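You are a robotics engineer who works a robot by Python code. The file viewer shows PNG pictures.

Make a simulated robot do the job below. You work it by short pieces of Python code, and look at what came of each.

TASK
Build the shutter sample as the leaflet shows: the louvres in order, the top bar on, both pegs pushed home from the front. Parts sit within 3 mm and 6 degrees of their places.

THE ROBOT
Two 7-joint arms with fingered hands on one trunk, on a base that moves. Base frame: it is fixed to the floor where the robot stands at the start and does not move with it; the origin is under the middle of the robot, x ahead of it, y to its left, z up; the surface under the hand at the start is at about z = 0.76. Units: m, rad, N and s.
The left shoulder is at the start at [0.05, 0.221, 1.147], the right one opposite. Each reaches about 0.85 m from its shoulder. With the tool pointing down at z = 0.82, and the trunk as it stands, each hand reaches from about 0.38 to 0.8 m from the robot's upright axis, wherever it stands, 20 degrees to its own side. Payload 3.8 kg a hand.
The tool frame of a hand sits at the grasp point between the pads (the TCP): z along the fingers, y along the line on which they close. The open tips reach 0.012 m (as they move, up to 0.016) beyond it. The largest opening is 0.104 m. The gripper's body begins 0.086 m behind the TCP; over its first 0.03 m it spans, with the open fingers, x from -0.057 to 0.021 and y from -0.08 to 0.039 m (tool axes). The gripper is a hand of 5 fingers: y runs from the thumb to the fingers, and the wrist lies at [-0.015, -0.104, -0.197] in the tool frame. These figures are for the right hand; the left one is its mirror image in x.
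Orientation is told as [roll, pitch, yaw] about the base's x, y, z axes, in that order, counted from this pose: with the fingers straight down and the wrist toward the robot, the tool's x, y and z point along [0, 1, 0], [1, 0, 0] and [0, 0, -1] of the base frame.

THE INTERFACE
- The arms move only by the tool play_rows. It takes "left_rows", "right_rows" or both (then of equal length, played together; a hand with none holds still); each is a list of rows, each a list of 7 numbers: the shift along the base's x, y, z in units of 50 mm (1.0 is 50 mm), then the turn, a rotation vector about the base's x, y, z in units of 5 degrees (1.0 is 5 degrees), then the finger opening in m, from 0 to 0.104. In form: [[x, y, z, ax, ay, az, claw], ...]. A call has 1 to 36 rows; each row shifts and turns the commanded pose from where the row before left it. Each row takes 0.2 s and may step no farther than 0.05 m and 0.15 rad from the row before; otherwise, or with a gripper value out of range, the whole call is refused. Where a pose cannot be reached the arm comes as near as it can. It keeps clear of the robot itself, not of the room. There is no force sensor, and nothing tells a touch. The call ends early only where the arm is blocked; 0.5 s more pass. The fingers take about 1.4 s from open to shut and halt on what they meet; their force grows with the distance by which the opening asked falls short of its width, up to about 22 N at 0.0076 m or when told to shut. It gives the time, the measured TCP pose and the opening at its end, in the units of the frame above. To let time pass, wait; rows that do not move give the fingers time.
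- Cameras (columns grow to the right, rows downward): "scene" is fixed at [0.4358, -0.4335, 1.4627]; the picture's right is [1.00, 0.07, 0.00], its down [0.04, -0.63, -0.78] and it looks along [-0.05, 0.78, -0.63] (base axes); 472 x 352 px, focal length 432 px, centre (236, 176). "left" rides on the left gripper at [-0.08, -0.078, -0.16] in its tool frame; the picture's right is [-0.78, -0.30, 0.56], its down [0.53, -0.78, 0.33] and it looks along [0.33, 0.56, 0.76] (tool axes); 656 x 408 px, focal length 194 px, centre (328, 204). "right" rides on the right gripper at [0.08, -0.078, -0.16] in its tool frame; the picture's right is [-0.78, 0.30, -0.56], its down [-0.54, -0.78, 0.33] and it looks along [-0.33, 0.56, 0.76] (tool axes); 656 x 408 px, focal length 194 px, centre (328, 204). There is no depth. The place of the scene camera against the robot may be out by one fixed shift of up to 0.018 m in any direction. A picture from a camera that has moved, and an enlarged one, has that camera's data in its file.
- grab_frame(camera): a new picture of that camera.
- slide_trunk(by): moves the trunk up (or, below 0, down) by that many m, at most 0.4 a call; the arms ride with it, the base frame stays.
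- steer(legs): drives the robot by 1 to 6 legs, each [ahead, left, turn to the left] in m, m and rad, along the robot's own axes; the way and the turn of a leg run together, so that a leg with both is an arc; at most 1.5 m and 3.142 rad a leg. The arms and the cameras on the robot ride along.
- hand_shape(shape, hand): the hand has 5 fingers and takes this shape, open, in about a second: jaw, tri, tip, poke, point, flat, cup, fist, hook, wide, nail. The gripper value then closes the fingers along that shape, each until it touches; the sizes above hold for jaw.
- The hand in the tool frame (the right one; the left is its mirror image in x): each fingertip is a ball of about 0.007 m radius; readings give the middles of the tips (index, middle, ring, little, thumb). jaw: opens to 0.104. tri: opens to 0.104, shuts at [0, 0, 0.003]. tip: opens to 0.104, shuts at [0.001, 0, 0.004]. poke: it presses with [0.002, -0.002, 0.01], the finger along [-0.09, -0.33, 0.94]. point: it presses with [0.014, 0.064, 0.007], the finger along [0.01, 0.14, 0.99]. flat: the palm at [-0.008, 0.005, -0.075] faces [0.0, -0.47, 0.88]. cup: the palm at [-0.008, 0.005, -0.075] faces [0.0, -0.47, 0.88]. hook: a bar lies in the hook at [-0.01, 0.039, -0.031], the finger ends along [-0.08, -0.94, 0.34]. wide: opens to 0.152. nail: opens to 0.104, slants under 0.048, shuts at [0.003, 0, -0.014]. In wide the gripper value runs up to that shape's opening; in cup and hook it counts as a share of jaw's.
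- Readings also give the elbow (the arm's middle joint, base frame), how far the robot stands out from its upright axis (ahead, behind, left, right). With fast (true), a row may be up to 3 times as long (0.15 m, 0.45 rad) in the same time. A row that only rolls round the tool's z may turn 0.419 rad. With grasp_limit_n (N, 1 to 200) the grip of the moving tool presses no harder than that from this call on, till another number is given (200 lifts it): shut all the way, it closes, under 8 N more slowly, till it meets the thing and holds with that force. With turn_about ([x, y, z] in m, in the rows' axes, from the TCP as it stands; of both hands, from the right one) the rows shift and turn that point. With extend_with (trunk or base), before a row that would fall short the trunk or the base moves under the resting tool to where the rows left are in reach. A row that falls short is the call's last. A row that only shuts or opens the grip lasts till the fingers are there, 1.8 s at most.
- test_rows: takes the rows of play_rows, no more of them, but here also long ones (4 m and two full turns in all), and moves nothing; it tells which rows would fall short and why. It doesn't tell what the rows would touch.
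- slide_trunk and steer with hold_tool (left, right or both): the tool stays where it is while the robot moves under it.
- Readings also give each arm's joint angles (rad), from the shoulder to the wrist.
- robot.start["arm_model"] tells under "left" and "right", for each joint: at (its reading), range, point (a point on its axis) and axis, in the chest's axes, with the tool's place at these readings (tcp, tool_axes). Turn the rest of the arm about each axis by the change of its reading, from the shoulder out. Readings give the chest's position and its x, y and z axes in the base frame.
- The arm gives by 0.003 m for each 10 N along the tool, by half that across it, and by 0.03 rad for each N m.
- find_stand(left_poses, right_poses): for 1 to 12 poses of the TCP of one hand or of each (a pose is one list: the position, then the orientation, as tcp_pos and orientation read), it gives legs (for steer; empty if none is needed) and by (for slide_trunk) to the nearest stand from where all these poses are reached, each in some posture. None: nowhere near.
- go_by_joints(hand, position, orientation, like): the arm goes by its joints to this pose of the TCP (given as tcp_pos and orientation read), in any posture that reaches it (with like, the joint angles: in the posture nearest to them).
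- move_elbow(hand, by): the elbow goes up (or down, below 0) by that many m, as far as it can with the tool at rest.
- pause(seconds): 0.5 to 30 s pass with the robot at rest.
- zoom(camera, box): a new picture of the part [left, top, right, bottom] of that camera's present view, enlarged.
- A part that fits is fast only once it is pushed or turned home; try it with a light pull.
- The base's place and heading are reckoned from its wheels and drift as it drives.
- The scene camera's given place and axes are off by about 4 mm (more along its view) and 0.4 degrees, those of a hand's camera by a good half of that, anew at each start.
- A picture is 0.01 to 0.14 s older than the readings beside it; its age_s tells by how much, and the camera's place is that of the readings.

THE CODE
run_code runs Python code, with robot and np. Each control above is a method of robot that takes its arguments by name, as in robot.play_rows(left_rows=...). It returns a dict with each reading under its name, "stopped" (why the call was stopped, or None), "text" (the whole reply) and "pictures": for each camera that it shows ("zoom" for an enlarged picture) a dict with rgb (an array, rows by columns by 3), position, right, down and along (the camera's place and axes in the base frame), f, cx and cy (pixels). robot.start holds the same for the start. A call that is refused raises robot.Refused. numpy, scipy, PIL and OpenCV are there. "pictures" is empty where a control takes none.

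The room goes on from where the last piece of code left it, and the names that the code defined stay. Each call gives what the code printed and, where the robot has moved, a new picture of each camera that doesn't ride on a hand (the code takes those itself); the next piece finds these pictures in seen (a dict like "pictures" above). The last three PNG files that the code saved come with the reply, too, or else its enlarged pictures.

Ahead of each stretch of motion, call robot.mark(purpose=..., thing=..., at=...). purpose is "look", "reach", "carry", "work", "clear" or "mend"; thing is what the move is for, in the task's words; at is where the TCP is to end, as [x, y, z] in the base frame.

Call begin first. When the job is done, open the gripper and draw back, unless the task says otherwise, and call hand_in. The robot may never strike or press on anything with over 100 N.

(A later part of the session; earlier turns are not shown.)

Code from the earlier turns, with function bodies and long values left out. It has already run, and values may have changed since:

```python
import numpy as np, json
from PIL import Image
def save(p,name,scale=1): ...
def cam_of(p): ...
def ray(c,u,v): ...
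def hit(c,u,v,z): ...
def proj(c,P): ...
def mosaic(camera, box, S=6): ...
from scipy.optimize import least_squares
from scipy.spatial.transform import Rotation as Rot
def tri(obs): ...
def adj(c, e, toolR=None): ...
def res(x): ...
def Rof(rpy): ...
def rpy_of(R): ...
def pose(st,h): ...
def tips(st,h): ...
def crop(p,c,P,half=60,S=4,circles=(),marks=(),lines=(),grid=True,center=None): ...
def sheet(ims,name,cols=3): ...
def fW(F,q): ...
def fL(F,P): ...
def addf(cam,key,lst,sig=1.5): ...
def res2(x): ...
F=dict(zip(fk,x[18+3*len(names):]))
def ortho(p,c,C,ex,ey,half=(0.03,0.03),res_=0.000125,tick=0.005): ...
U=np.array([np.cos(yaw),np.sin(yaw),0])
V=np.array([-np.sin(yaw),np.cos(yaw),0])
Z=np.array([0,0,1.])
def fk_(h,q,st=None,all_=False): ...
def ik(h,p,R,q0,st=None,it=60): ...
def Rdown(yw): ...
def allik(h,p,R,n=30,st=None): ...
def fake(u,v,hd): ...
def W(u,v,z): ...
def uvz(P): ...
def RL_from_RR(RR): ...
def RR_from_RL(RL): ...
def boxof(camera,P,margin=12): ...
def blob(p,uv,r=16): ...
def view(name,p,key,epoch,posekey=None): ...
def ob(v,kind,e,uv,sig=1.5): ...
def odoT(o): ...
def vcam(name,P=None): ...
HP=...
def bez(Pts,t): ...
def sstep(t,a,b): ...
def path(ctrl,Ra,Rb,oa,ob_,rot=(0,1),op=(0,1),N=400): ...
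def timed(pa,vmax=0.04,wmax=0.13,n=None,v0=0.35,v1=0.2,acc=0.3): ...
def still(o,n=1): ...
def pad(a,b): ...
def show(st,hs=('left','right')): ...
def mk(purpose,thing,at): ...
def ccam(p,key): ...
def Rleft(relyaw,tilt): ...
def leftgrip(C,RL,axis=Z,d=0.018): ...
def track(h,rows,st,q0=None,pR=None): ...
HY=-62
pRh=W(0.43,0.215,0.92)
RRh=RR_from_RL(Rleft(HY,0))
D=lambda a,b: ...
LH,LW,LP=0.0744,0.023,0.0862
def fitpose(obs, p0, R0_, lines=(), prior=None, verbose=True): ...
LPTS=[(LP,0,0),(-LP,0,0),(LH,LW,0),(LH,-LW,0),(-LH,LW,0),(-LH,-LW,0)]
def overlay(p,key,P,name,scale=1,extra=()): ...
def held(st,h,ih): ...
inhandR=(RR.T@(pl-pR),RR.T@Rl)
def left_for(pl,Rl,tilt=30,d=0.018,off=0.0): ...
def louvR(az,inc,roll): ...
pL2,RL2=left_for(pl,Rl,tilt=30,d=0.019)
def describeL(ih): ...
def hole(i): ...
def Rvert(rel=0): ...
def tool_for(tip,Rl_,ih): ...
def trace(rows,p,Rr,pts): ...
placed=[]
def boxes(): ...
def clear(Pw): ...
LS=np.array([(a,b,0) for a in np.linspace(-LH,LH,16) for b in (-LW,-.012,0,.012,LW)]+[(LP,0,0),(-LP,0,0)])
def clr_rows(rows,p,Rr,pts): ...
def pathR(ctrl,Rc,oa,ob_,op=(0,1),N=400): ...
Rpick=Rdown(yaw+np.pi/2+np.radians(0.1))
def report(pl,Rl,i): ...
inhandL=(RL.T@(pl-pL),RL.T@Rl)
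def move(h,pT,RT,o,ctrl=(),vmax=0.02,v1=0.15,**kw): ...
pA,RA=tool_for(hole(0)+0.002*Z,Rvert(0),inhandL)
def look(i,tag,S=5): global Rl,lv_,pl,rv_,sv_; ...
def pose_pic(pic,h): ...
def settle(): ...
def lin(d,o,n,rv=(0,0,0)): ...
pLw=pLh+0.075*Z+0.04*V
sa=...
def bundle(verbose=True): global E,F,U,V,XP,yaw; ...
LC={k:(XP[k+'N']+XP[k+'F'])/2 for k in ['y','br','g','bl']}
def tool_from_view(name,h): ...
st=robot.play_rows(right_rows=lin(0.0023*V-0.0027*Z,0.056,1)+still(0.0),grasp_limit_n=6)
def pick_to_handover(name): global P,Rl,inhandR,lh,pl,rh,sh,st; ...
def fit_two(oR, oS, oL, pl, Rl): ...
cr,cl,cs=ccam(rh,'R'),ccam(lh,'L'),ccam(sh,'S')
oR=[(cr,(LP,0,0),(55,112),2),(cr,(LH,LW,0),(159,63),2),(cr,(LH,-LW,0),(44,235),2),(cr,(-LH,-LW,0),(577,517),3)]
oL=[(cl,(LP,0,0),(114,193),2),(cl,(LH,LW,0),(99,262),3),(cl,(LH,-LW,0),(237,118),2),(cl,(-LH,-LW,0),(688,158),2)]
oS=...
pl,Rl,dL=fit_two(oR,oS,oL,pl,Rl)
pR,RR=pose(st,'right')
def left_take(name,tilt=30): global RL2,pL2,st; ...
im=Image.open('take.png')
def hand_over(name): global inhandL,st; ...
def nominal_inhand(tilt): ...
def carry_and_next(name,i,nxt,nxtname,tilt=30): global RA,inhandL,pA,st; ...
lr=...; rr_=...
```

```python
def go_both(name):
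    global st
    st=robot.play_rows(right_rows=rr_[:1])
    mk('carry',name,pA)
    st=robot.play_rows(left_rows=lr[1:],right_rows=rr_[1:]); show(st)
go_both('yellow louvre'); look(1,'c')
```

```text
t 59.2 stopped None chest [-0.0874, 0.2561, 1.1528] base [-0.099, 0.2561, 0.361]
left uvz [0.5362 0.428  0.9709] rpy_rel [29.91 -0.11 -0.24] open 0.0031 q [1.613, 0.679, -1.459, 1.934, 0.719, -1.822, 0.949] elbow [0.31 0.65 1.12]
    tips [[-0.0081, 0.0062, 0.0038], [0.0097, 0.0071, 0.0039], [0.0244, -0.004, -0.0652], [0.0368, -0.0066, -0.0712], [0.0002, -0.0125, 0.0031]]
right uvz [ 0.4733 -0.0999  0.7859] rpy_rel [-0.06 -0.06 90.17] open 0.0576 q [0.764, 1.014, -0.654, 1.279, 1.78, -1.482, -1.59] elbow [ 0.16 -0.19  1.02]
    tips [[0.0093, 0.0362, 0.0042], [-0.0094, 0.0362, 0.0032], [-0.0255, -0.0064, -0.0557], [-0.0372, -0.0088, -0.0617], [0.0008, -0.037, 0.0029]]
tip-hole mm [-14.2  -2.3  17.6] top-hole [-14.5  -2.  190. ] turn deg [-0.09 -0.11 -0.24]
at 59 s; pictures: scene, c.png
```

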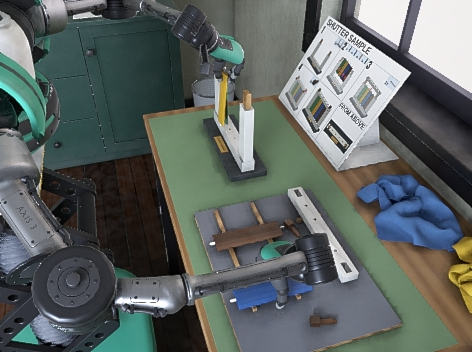

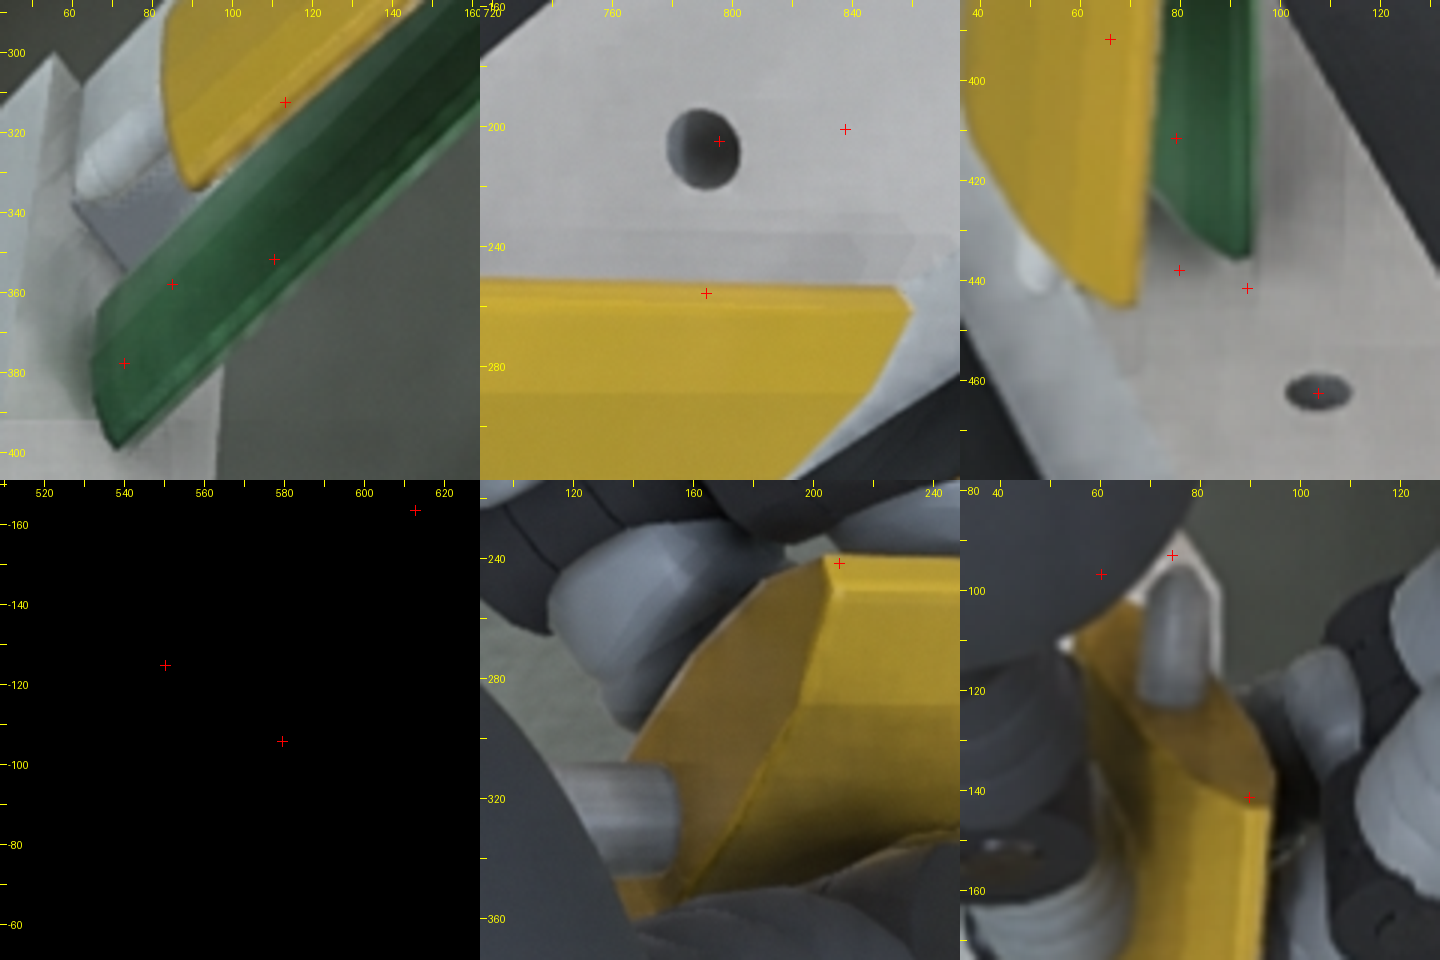

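```python
def fixcam(p,key,kn):
    c0=ccam(p,key)
    if key=='S' or not kn: return c0
    f=lambda e: np.r_[np.concatenate([(proj(adj(c0,e),P_)-np.array(uv))/1.0 for P_,uv in kn]),e/np.array([.0015]*3+[.002]*3)]
    so=least_squares(f,np.zeros(6),x_scale=0.001); print('cam',key,so.x,so.fun[:-6].round(1)); return adj(c0,so.x)
FQ=lambda e: fW(F,eval(e,{},dict(F)))
cr=fixcam(rv_,'R',[(FQ('-b,s-a,zr'),(60,337)),(FQ('-c,l,zr'),(55,300)),(hole(0)-LW*V,(71,399))])
cl=fixcam(lv_,'L',[(hole(1),(790.5,207.5)),(hole(2),blob(lv_,proj(ccam(lv_,'L'),hole(2)),32))] if 35<proj(ccam(lv_,'L'),hole(2))[1] else [(hole(1),(790.5,207.5))]); cs=ccam(sv_,'S')
obs=[(cr,(-LP,0,0),(63,334),1),(cr,(-LH,-LW,0),(90.5,334.5),1),(cl,(-LH,-LW,0),(857,257.5),1.5),(cl,(LH,-LW,0),(205,244.5),4),
(cs,(-LH,-LW,0),(69,445.5),1),(cs,(-LP,0,0),(51.5,441),1),(cs,(LP,0,0),(76,96),1),(cs,(LH,-LW,0),(91.5,143.5),1)]
pl,Rl=fitpose(obs,pl,Rl); report(pl,Rl,1)
pL,RL=pose(st,'left'); inhandL=(RL.T@(pl-pL),RL.T@Rl); describeL(inhandL)
pA,RA=tool_for(hole(1)+0.003*Z-0.0003*V,Rvert(0),inhandL)
lr=move('left',pA,RA,0.0,[pA+0.012*Z-0.002*V],vmax=0.01,rot=(0,0.6)); print(clr_rows(lr,pL,RL,inhandL[0]+LS@inhandL[1].T),robot.test_rows(left_rows=lr+lin(-0.016*Z,0,2))['text'].split('\n')[0])
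```

```text
cam R [-0.0001 -0.0004  0.      0.0001  0.0002  0.0004] [-0.7  0.6  1.3  0.1 -0.6 -0.8]
cam L [ 0.0008 -0.0006 -0.0003 -0.      0.0006 -0.0005] [ 0.4  0.3 -0.3 -0.3]
res [-0.6  0.6 -0.9 -1.9 -0.5 -0.8  0.5 -0.2  0.6 -0.6  0.2  0.4 -0.4 -0.6  0.4  0.5] sd [0.0002 0.0005 0.0003 0.0043 0.002  0.0138]
tip-hole mm [-27.1   1.   16.2] top-hole [-13.5  -0.2 188.1] turn deg [0.52 4.49 3.19]
centre in untilted tool [ 0.0045 -0.0079  0.0605] axes [[-0.0081  0.0806 -0.9967]
 [ 0.9981 -0.0595 -0.0129]
 [-0.0603 -0.995  -0.08  ]]
[9 4 3 3 2] every row is in reach
at 59 s; pictures: scene
```

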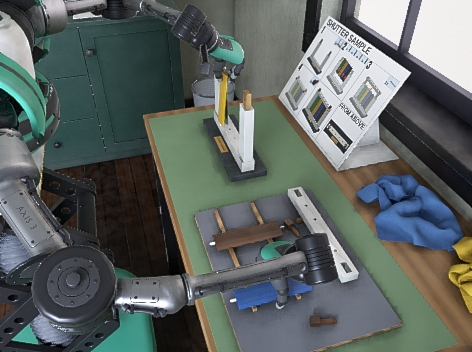

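```python
mk('carry','yellow louvre',pA-0.015*Z)
st=robot.play_rows(left_rows=lr+still(0)); show(st,['left']); look(1,'c')
```

```text
t 60.5 stopped None chest [-0.0874, 0.2577, 1.1516] base [-0.099, 0.2561, 0.361]
left uvz [0.5528 0.4266 0.9587] rpy_rel [29.74 -4.3  -3.45] open 0.0031 q [1.611, 0.703, -1.513, 1.948, 0.632, -1.721, 0.963] elbow [0.3  0.65 1.12]
    tips [[-0.0081, 0.0062, 0.0038], [0.0097, 0.0071, 0.0039], [0.0244, -0.004, -0.0652], [0.0368, -0.0066, -0.0712], [0.0002, -0.0125, 0.0031]]
tip-hole mm [ 0.5 -0.7  3.3] top-hole [  1.5  -1.3 175.7] turn deg [ 0.22  0.31 -0.02]
at 61 s; pictures: scene, c.png
```

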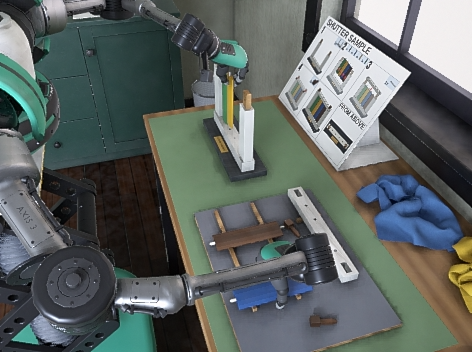

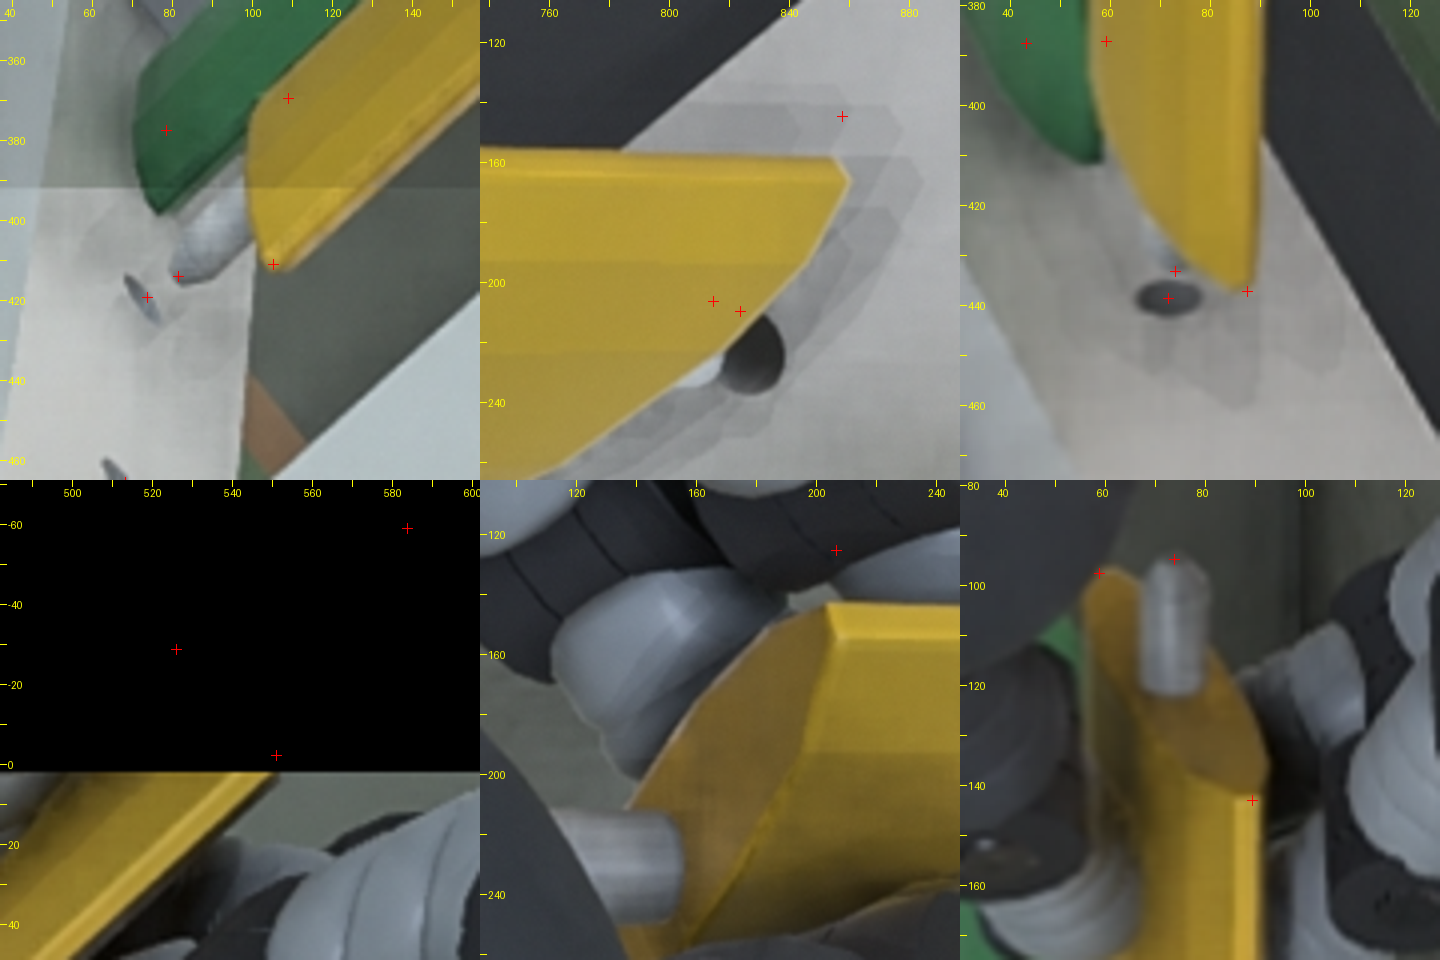

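```python
cr=fixcam(rv_,'R',[(hole(1),(72.5,419.5)),(hole(0)-LW*V,(77,398.5))]); cl=fixcam(lv_,'L',[(hole(1),(826.2,224))]); cs=ccam(sv_,'S')
obs=[(cr,(-LP,0,0),(81,413),1),(cr,(-LH,-LW,0),(106,412),1),(cl,(-LH,-LW,0),(857.5,162),1.5),(cl,(LH,-LW,0),(205,149),5),
(cs,(-LH,-LW,0),(86.5,437),1),(cs,(-LP,0,0),(72,433),1),(cs,(LP,0,0),(73.5,94.5),1),(cs,(LH,-LW,0),(88.5,142),1)]
pl,Rl=fitpose(obs,pl,Rl); report(pl,Rl,1)
def insert(name,i):
    global st
    e=pl-LP*Rl[:,0]-hole(i); h_=e[2]; e[2]=0
    if np.linalg.norm(e)>0.003: print('too far'); return
    p,_=pose(st,'left'); mk('work',name+' (pin into its hole)',p-e-(h_+0.0125)*Z)
    st=robot.play_rows(left_rows=lin(-e-max(h_-0.001,0)*Z,0,1)+lin(-(0.0128+min(h_,0.001))*Z,0,3)+still(0)); show(st,['left']); look(i,'c')
insert('yellow louvre',1)
```

```text
cam R [ 0.0001 -0.0001 -0.0001  0.0002  0.     -0.0002] [ 1.   0.6 -1.  -0.6]
cam L [-0.0001 -0.0025  0.0006  0.0012 -0.0002 -0.0006] [-0.  -0.2]
res [-0.1  0.6 -0.8 -0.7  0.2 -0.1  0.  -0.3  0.5 -0.5  0.1 -0.5 -0.6 -0.4  0.5  0.2] sd [0.0003 0.0005 0.0003 0.0044 0.0021 0.0142]
tip-hole mm [0.2 0.  3.4] top-hole [  1.2  -0.5 175.8] turn deg [0.19 0.34 0.7 ]
t 62.0 stopped None chest [-0.0879, 0.2575, 1.1517] base [-0.099, 0.2561, 0.361]
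left uvz [0.5513 0.4271 0.9429] rpy_rel [29.85 -4.47 -3.28] open 0.0031 q [1.581, 0.703, -1.529, 1.946, 0.599, -1.705, 0.983] elbow [0.3  0.65 1.12]
    tips [[-0.0081, 0.0062, 0.0038], [0.0097, 0.0071, 0.0039], [0.0244, -0.004, -0.0652], [0.0368, -0.0066, -0.0712], [0.0002, -0.0125, 0.0031]]
tip-hole mm [ -0.6   0.1 -12.5] top-hole [ -0.2  -0.9 159.9] turn deg [0.32 0.13 0.17]
at 62 s; pictures: scene, c.png
```

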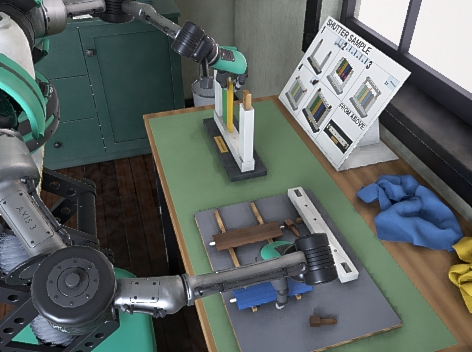

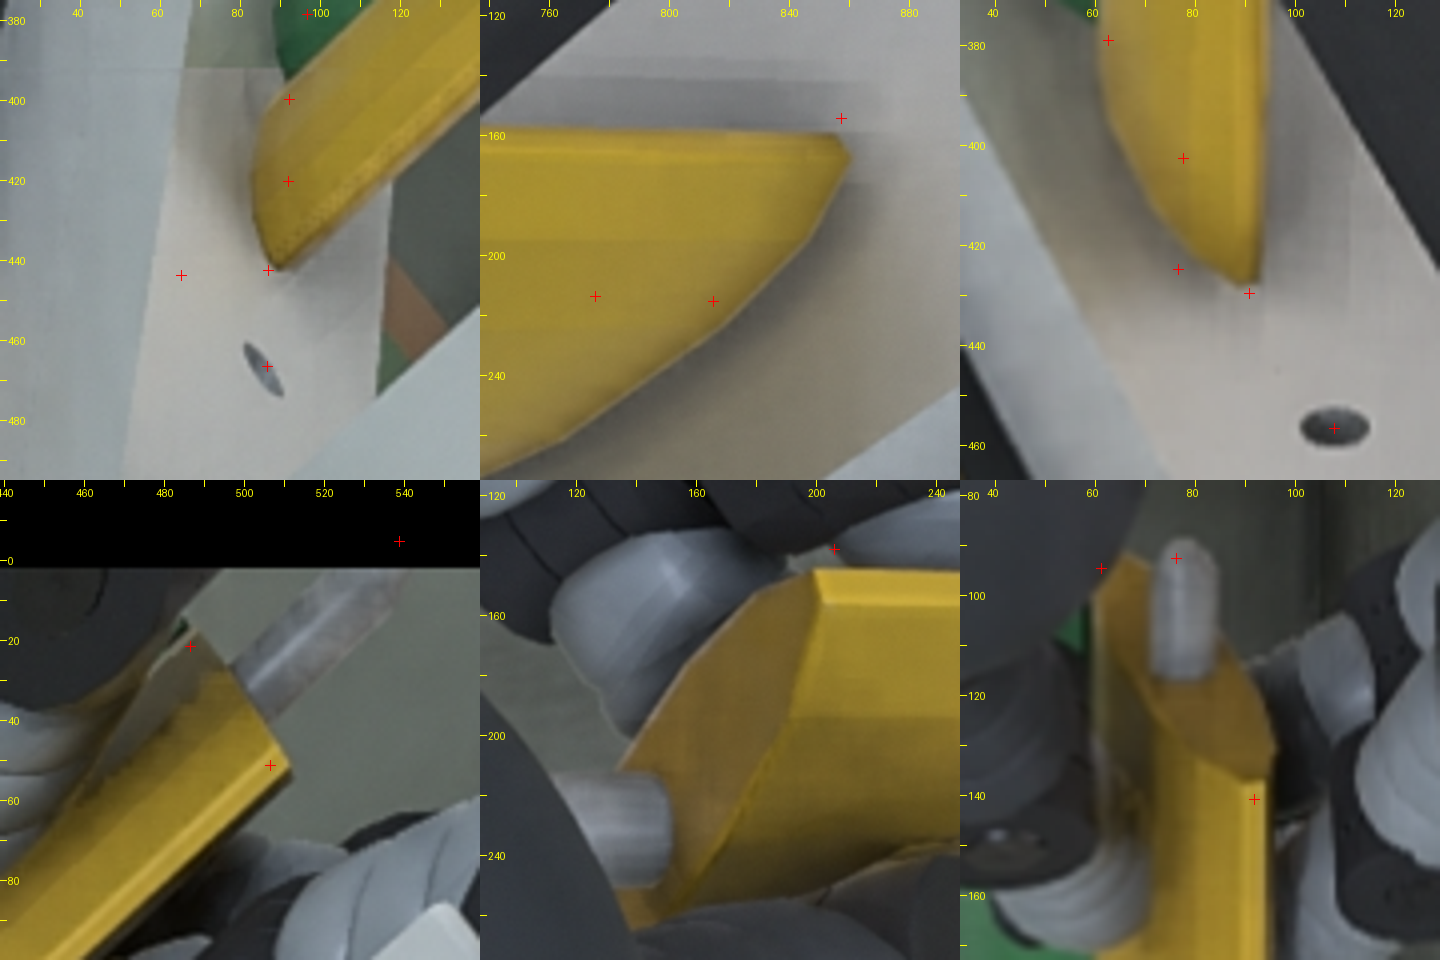

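```python
def release_left(name,i,tilt_next=30,dest=None):
    global st,pLw,sa
    placed.append(i); RLn=Rleft(HY,tilt_next)
    pLw=leftgrip(pRh,RLn)+0.07*Z+0.035*V
    p,Rr=pose(st,'left')
    lrows=still(0.035)+timed(pathR([p,p+0.10*Z-0.005*V,p+0.13*Z-0.02*V,W(0.45,0.33,1.07),pLw],[Rr,Rr,Rr,RLn,RLn],0.035,0.04),v0=0.3)
    c_=clr_rows(lrows,p,Rr,[[-.009,.03,.011],[.009,.03,.011],[0,-.03,.011],[.04,.02,-.03],[-.1,-.078,-.16]]); print(c_)
    t=robot.test_rows(left_rows=lrows)['text']; print(t.split('\n')[0])
    if 'short' in t or c_.min()<10: return
    mk('clear',name,pLw)
    st=robot.play_rows(left_rows=lrows); show(st)
    Q=np.array([hole(0),hole(3),hole(0)+0.19*Z,hole(3)+0.19*Z])
    sa=mosaic('scene',boxof('scene',Q,12),S=6); save(sa,'sa.png',1.5)
print(uvz(pose(st,'right')[0]))
release_left('yellow louvre',1)
pl,Rl=LC['bl'],Rpick; P=pl+np.array(LPTS)@Rl.T
ra=mosaic('right',boxof('right',P,25),S=5); overlay(ra,'R',P,'ra.png',extra=tips(st,'right')[[0,1,4]])
```

```text
[ 0.4731 -0.1     0.7862]
[ 21  21  21  31  61  78  68  64  64  71  81  93 105]
every row is in reach
t 66.3 stopped None chest [-0.0883, 0.2574, 1.153] base [-0.0989, 0.2561, 0.363]
left uvz [0.4276 0.2478 1.0484] rpy_rel [ 29.68   0.   -62.01] open 0.0374 q [1.717, 0.579, -1.314, 2.251, 0.995, -1.459, 0.421] elbow [0.32 0.62 1.16]
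    tips [[-0.009, 0.0273, 0.0042], [0.0087, 0.0271, 0.0037], [0.0252, -0.0068, -0.0551], [0.0364, -0.008, -0.062], [-0.0005, -0.0274, 0.0023]]
right uvz [ 0.4729 -0.0998  0.7861] rpy_rel [-0.06 -0.06 90.17] open 0.0576 q [0.763, 1.014, -0.654, 1.278, 1.778, -1.48, -1.592] elbow [ 0.16 -0.19  1.02]
    tips [[0.0093, 0.0362, 0.0042], [-0.0094, 0.0362, 0.0032], [-0.0255, -0.0064, -0.0557], [-0.0372, -0.0088, -0.0617], [0.0008, -0.037, 0.0029]]
at 66 s; pictures: scene, sa.png, ra.png
```

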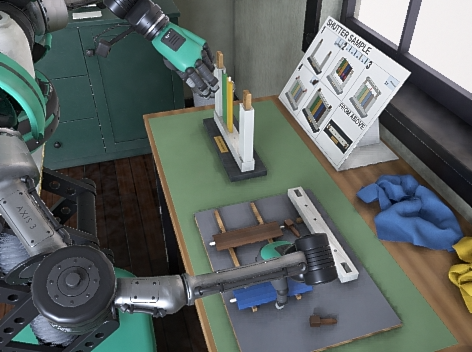

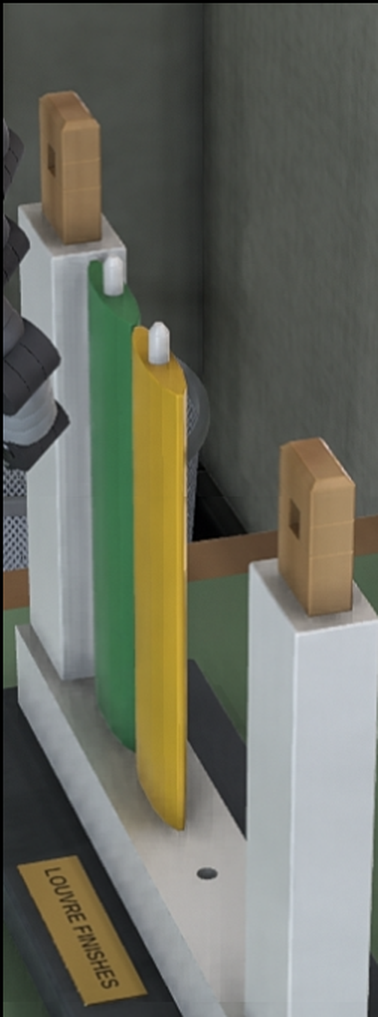

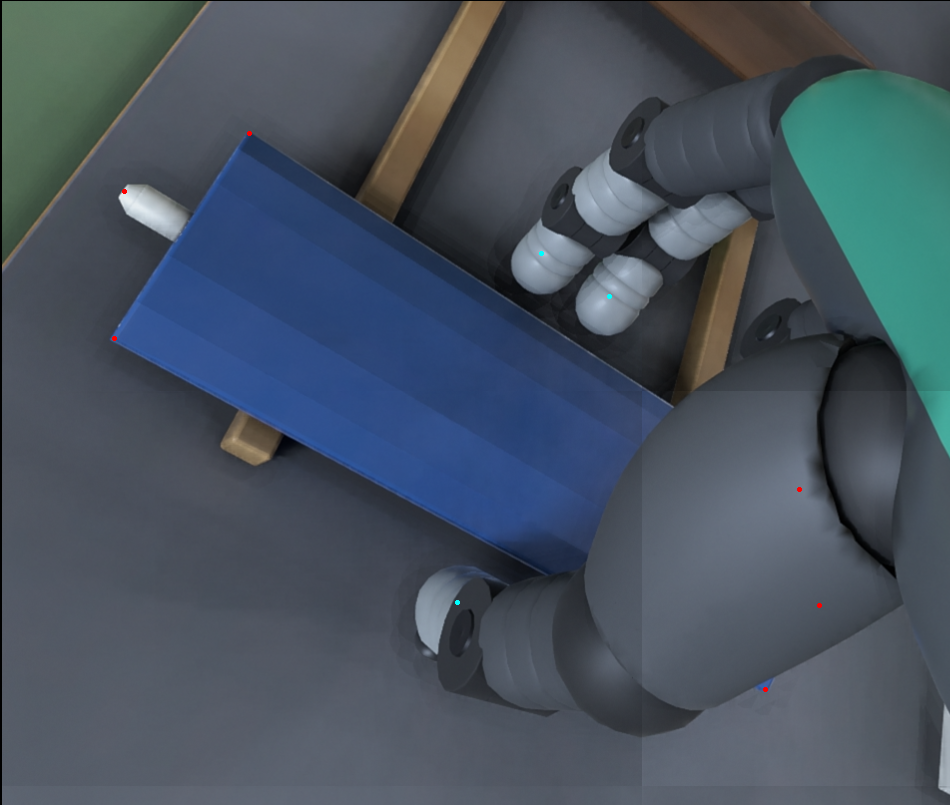

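```python
pp=pose_pic(ra,'right')[0]; print(uvz(pp))
if abs(pp[2]-0.7850)<0.0013:
    mk('reach','blue louvre',LC['bl']+0.0035*Z)
    st=robot.play_rows(right_rows=still(0.0),grasp_limit_n=6); show(st,['right'])
    if st['right_opening']>0.041: print(pick_to_handover('blue louvre'))
```

```text
[ 0.4729 -0.1007  0.7854]
t 67.8 stopped None chest [-0.0884, 0.2575, 1.1531] base [-0.099, 0.2561, 0.361]
right uvz [ 0.4729 -0.0998  0.7864] rpy_rel [-0.06 -0.06 90.17] open 0.0395 q [0.763, 1.014, -0.654, 1.278, 1.78, -1.48, -1.59] elbow [ 0.16 -0.19  1.02]
    tips [[0.0083, 0.0273, 0.0052], [-0.0087, 0.0269, 0.0044], [-0.0245, -0.0063, -0.0598], [-0.0359, -0.0086, -0.0661], [0.0001, -0.03, 0.0034]]
at 68 s; pictures: scene
```

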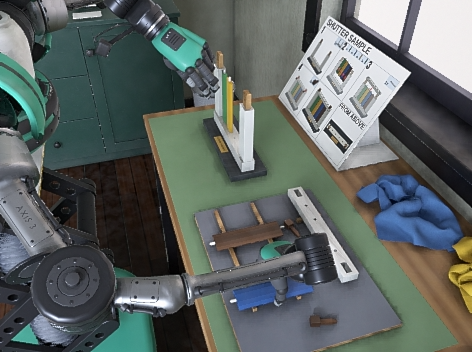

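```python
rb=mosaic('right',boxof('right',P,25),S=4); overlay(rb,'R',P,'rb.png',extra=tips(st,'right')[[0,1,4]])
lb=mosaic('left',boxof('left',P,15),S=6); overlay(lb,'L',P,'lb.png',extra=tips(st,'right')[[0,1,4]])
```

```text
at 68 s; pictures: rb.png, lb.png
```

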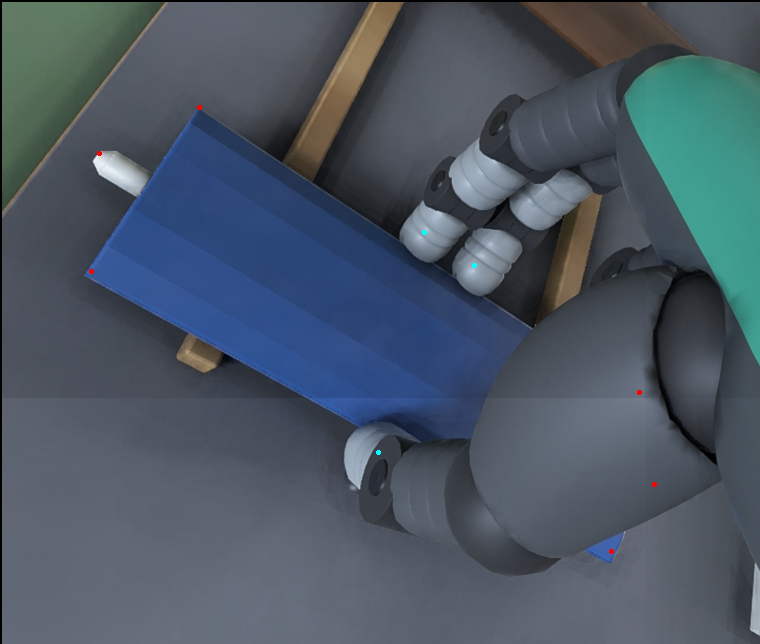

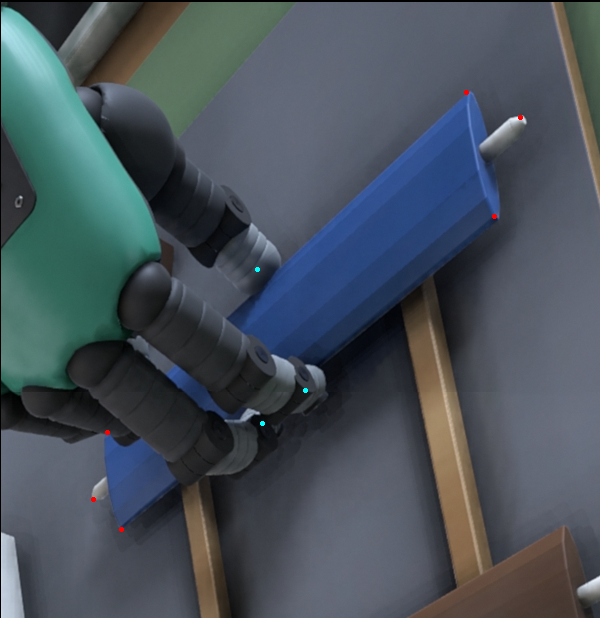

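```python
def sepof(h): t=st[h+'_fingertips']; return (t[0][1]+t[1][1])/2-t[4][1]
def pick_to_handover(name):
    global st,inhandR,pl,Rl,P,rh,lh,sh
    mk('carry',name,pRh)
    st=robot.play_rows(right_rows=[[0,0,0.1,0,0,0,0.0],[0,0,0.2,0,0,0,0.0],[0,0,0.25,0,0,0,0.0]]); print('opening',st['right_opening'],sepof('right'))
    if sepof('right')<0.055: return False
    p,Rr=pose(st,'right'); inhandR=(np.array([0.001,-0.0015,0.004]),np.eye(3))
    rrows=timed(pathR([p,p+0.07*Z,0.5*(p+pRh)+0.05*Z,pRh],[Rr,Rr,RRh,RRh],0,0),vmax=0.03,wmax=0.12,v0=0.35,v1=0.2)
    lp=inhandR[0]+LS; tr_=trace(rrows,p,Rr,[[-LP,0,0],[LP,0,0]]); c_=clr_rows(rrows,p,Rr,np.r_[lp,HP])
    print(len(rrows),'low pin z',tr_[:,2].min().round(3),'clear',c_.min())
    t=robot.test_rows(right_rows=rrows)['text']; print(t.split('\n')[0])
    if 'short' in t or c_.min()<15 or tr_[:,2].min()<0.805: return False
    st=robot.play_rows(right_rows=rrows); show(st)
    pl,Rl=held(st,'right',inhandR); P=pl+np.array(LPTS)@Rl.T
    rh=mosaic('right',boxof('right',P,15),S=4); lh=mosaic('left',boxof('left',P,15),S=6); sh=mosaic('scene',boxof('scene',P,12),S=6)
    overlay(rh,'R',P,'rh.png'); overlay(lh,'L',P,'lh.png'); overlay(sh,'S',P,'sh.png'); return True
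print(pick_to_handover('blue louvre'))
```

```text
opening 0.0216 0.03695
False
at 69 s; pictures: scene
```

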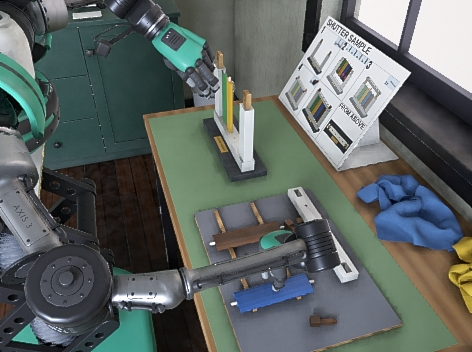

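```python
show(st,['right'])
rb=mosaic('right',boxof('right',P,35),S=4); overlay(rb,'R',P,'rb.png',extra=tips(st,'right')[[0,1,4]])
lb=mosaic('left',boxof('left',P,20),S=6); overlay(lb,'L',P,'lb.png',extra=tips(st,'right')[[0,1,4]])
sb=mosaic('scene',boxof('scene',P,12),S=6); overlay(sb,'S',P,'sb.png',1.5)
```

```text
t 68.9 stopped None chest [-0.0885, 0.2576, 1.153] base [-0.099, 0.2561, 0.361]
right uvz [ 0.4726 -0.0992  0.8121] rpy_rel [-0.06  0.06 90.17] open 0.0216 q [0.777, 1.045, -0.634, 1.333, 1.794, -1.51, -1.541] elbow [ 0.16 -0.2   1.03]
    tips [[0.0087, 0.0182, 0.0036], [-0.0091, 0.0163, 0.0044], [-0.0254, -0.0067, -0.0568], [-0.0369, -0.0083, -0.0623], [-0.0001, -0.0197, 0.0024]]
at 69 s; pictures: rb.png, lb.png, sb.png
```

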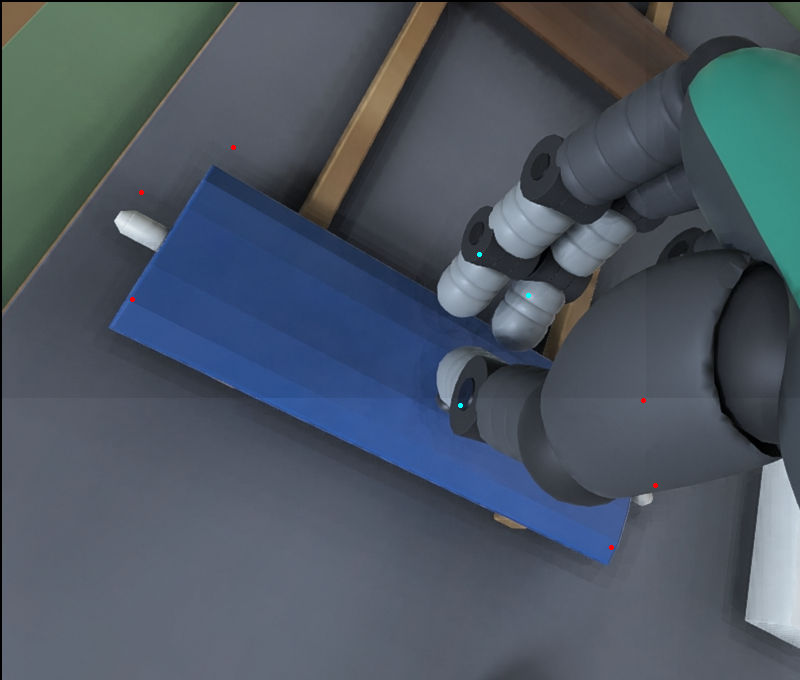

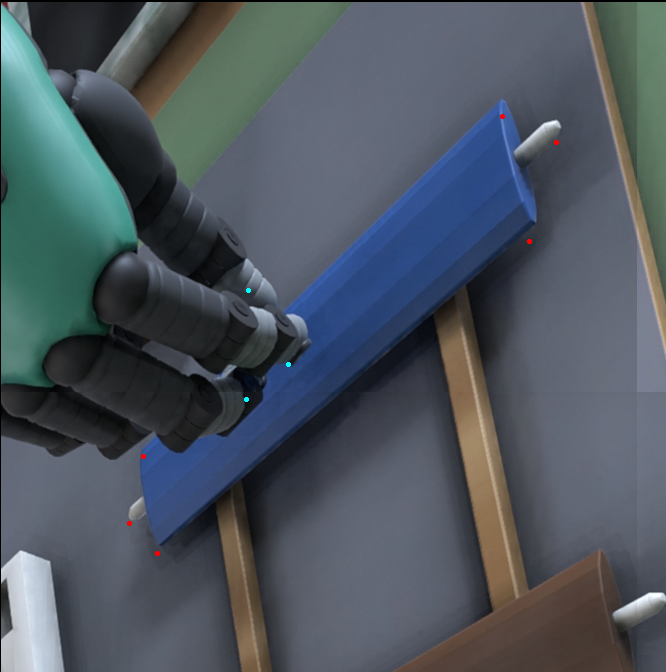

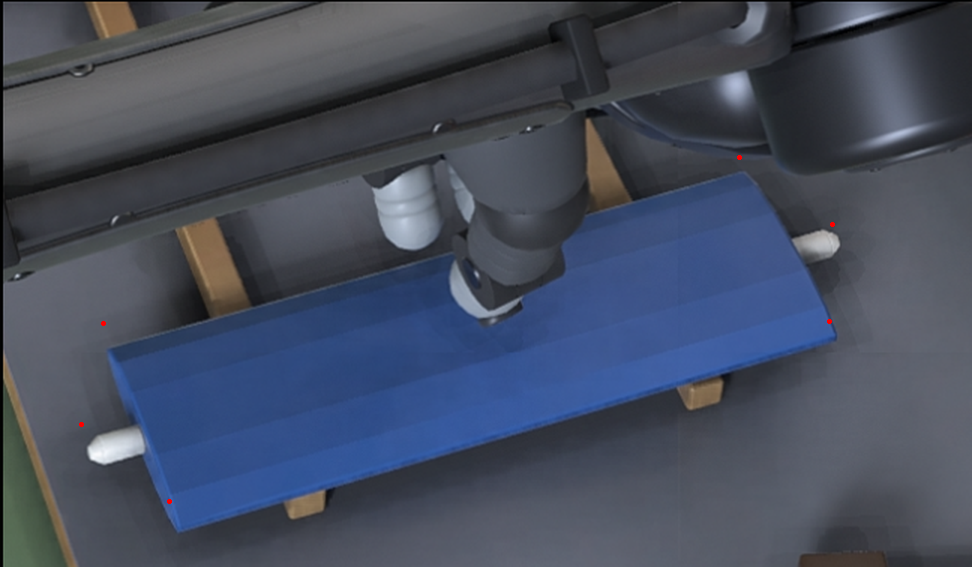

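```python
cr,cl,cs=ccam(rb,'R'),ccam(lb,'L'),ccam(sb,'S'); k=1/1.5
oR=[(cr,(LP,0,0),(117,218),2),(cr,(LH,LW,0),(213,165),2),(cr,(LH,-LW,0),(110,327),2),(cr,(-LH,-LW,0),(609,563),2),(cr,(-LP,0,0),(651,501),2)]
oS=[(cs,(LP,0,0),(88*k,452*k),1.5),(cs,(-LP,0,0),(838*k,241*k),1.5),(cs,(LH,LW,0),(108*k,352*k),1.5),(cs,(LH,-LW,0),(179*k,530*k),1.5),(cs,(-LH,LW,0),(744*k,173*k),1.5),(cs,(-LH,-LW,0),(836*k,338*k),1.5)]
oL=[(cl,(LP,0,0),(559,123),2),(cl,(LH,-LW,0),(503,100),2),(cl,(LH,LW,0),(535,221),2),(cl,(-LH,LW,0),(160,546),2)]
pl,Rl,dL=fit_two(oR,oS,oL,LC['bl'],Rpick)
print(uvz(pl),np.degrees(Rot.from_matrix(Rpick.T@Rl).as_euler('xyz')),'tool by picture',uvz(pose_pic(rb,'right')[0]))
p_,R_=fitpose(oR,pl,Rl,prior=[.003,.003,.0003,.02,.02,.02]); print(uvz(p_))
```

```text
res [ 0.4 -1.   0.   0.6  0.1  0.1 -0.8  1.   0.2 -0.7  0.3  0.9 -0.1 -0.5 -0.1 -0.3 -0.2 -0.1 -0.4  0.3  0.3 -0.4 -0.1 -0.1  0.2  0.  -0.5  0.1  0.4 -0.4] left shift [-0.0007  0.0017 -0.0007] right shift [-0.0004 -0.0006  0.0004]
[ 0.4732 -0.1067  0.7816] [ 0.1247 -0.0404 -1.0442] tool by picture [ 0.4716 -0.0997  0.8126]
res [ 0.3 -0.8 -0.2  0.9  0.1  0.1 -0.7  0.7  0.3 -1. ] sd [0.0003 0.0003 0.0003 0.017  0.009  0.0037]
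[ 0.4728 -0.1072  0.7817]
at 69 s; pictures: none, as the robot has not moved
```

```python
mk('mend','blue louvre',pl+0.0015*Z)
rows=still(0.057)+lin(-0.006*V+0.001*U-0.008*Z,0.057,1,np.radians(1.0)*Z)+lin(-0.016*Z,0.057,1)+lin(-0.0057*Z,0.057,1)+still(0.057)+still(0.0)
st=robot.play_rows(right_rows=rows,grasp_limit_n=6); show(st,['right']); print(sepof('right'))
P=pl+np.array(LPTS)@Rl.T
rb=mosaic('right',boxof('right',P,25),S=4); overlay(rb,'R',P,'rb.png',extra=tips(st,'right')[[0,1,4]]); print(uvz(pose_pic(rb,'right')[0]))
lb=mosaic('left',boxof('left',P,15),S=6); overlay(lb,'L',P,'lb.png',extra=tips(st,'right')[[0,1,4]])
```

```text
t 72.9 stopped None chest [-0.0883, 0.2575, 1.153] base [-0.099, 0.2561, 0.361]
right uvz [ 0.4736 -0.1055  0.7825] rpy_rel [-0.17  0.   90.97] open 0.0418 q [0.768, 0.997, -0.648, 1.239, 1.766, -1.501, -1.625] elbow [ 0.16 -0.19  1.02]
    tips [[0.0095, 0.0284, 0.004], [-0.008, 0.0275, 0.0036], [-0.0251, -0.0072, -0.0602], [-0.036, -0.0077, -0.0662], [-0.0009, -0.0286, 0.0036]]
0.05655
[ 0.4735 -0.1075  0.7819]
at 73 s; pictures: scene, rb.png, lb.png
```

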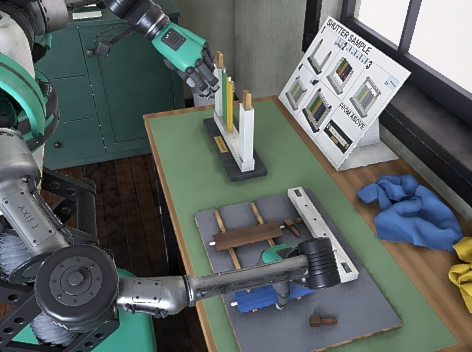

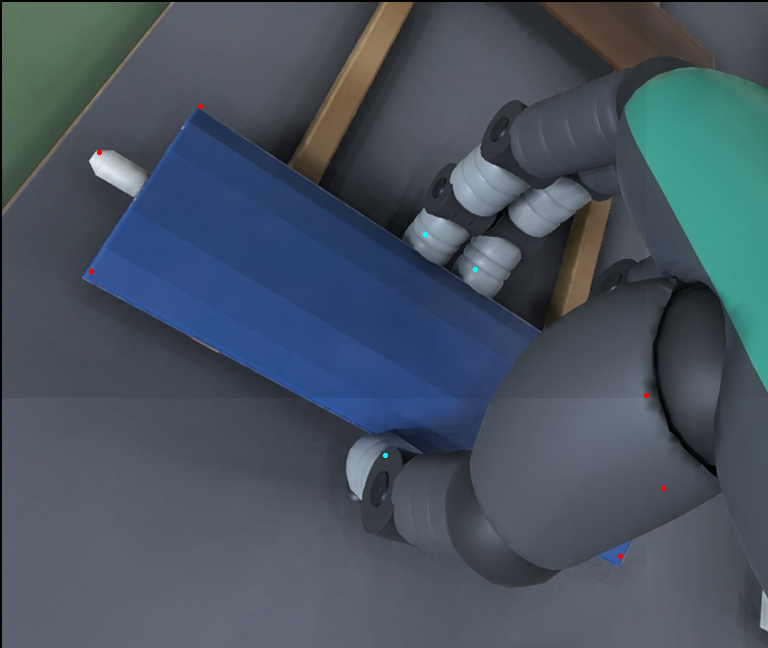

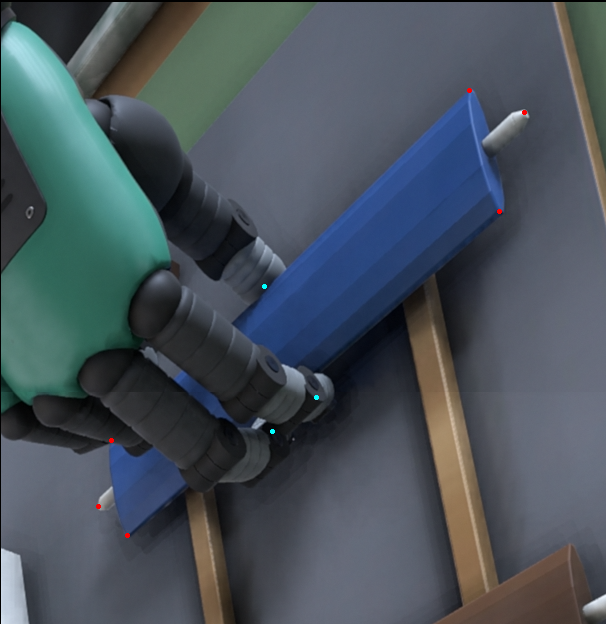

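```python
print(pick_to_handover('blue louvre'))
```

```text
opening 0.0419 0.05525
20 low pin z 0.824 clear 55
every row is in reach
t 78.6 stopped None chest [-0.0876, 0.256, 1.1518] base [-0.099, 0.2561, 0.361]
left uvz [0.4288 0.2484 1.0478] rpy_rel [ 29.79   0.   -61.84] open 0.0374 q [1.723, 0.578, -1.309, 2.25, 1.0, -1.463, 0.419] elbow [0.32 0.62 1.16]
    tips [[-0.009, 0.0273, 0.0042], [0.0087, 0.0271, 0.0037], [0.0252, -0.0068, -0.0551], [0.0364, -0.008, -0.062], [-0.0005, -0.0274, 0.0023]]
right uvz [0.4298 0.2159 0.9199] rpy_rel [90.24 -0.29 28.  ] open 0.0186 q [0.464, 0.798, -0.653, 1.7, 2.463, -0.897, -0.101] elbow [ 0.14 -0.15  0.95]
    tips [[0.0084, 0.0169, 0.004], [-0.0082, 0.016, 0.0037], [-0.024, -0.0067, -0.056], [-0.0355, -0.0091, -0.062], [0.0007, -0.0171, 0.0032]]
True
at 79 s; pictures: scene, rh.png, lh.png, sh.png
```

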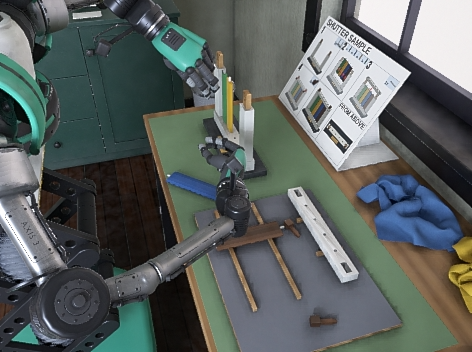

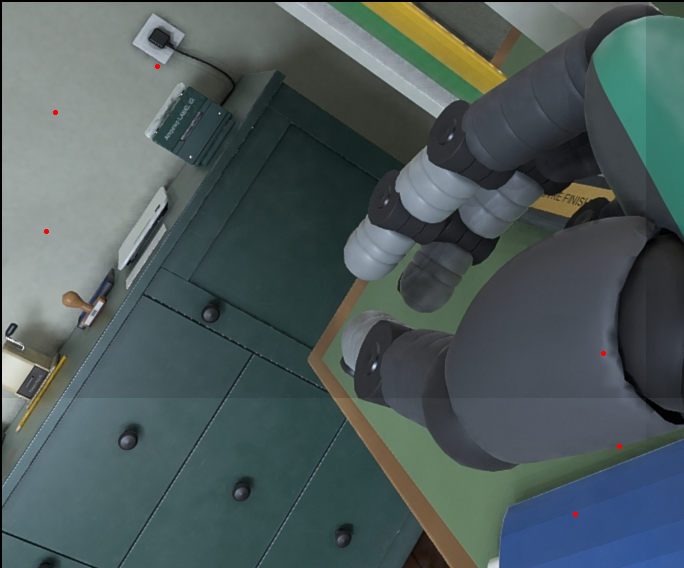

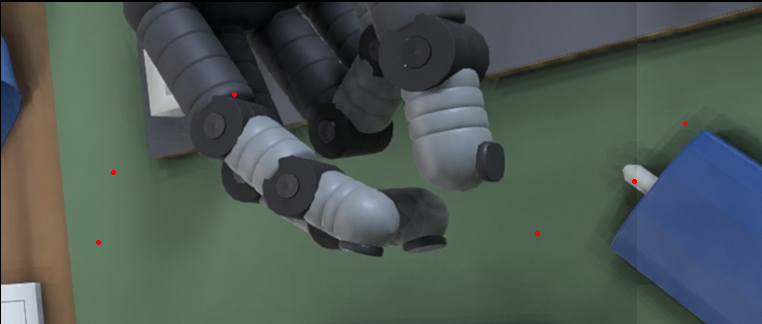

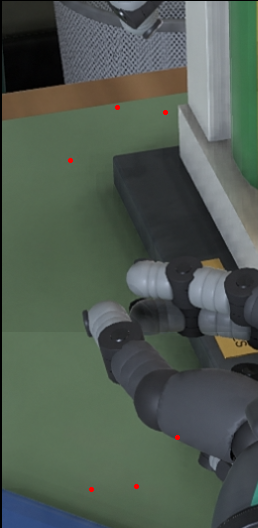

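```python
bx=[W(a,b,0.765) for a in (0.29,0.48) for b in (0.14,0.36)]
sb=mosaic('scene',boxof('scene',bx,5),S=6); save(sb,'sb.png',1.5)
lb=mosaic('left',boxof('left',bx,5),S=4); save(lb,'lb.png'); print(lb['rgb'].shape)
rb=mosaic('right',boxof('right',bx,5),S=4); save(rb,'rb.png'); print(rb['rgb'].shape)
```

```text
(844, 908, 3)
(704, 792, 3)
at 79 s; pictures: sb.png, lb.png, rb.png
```

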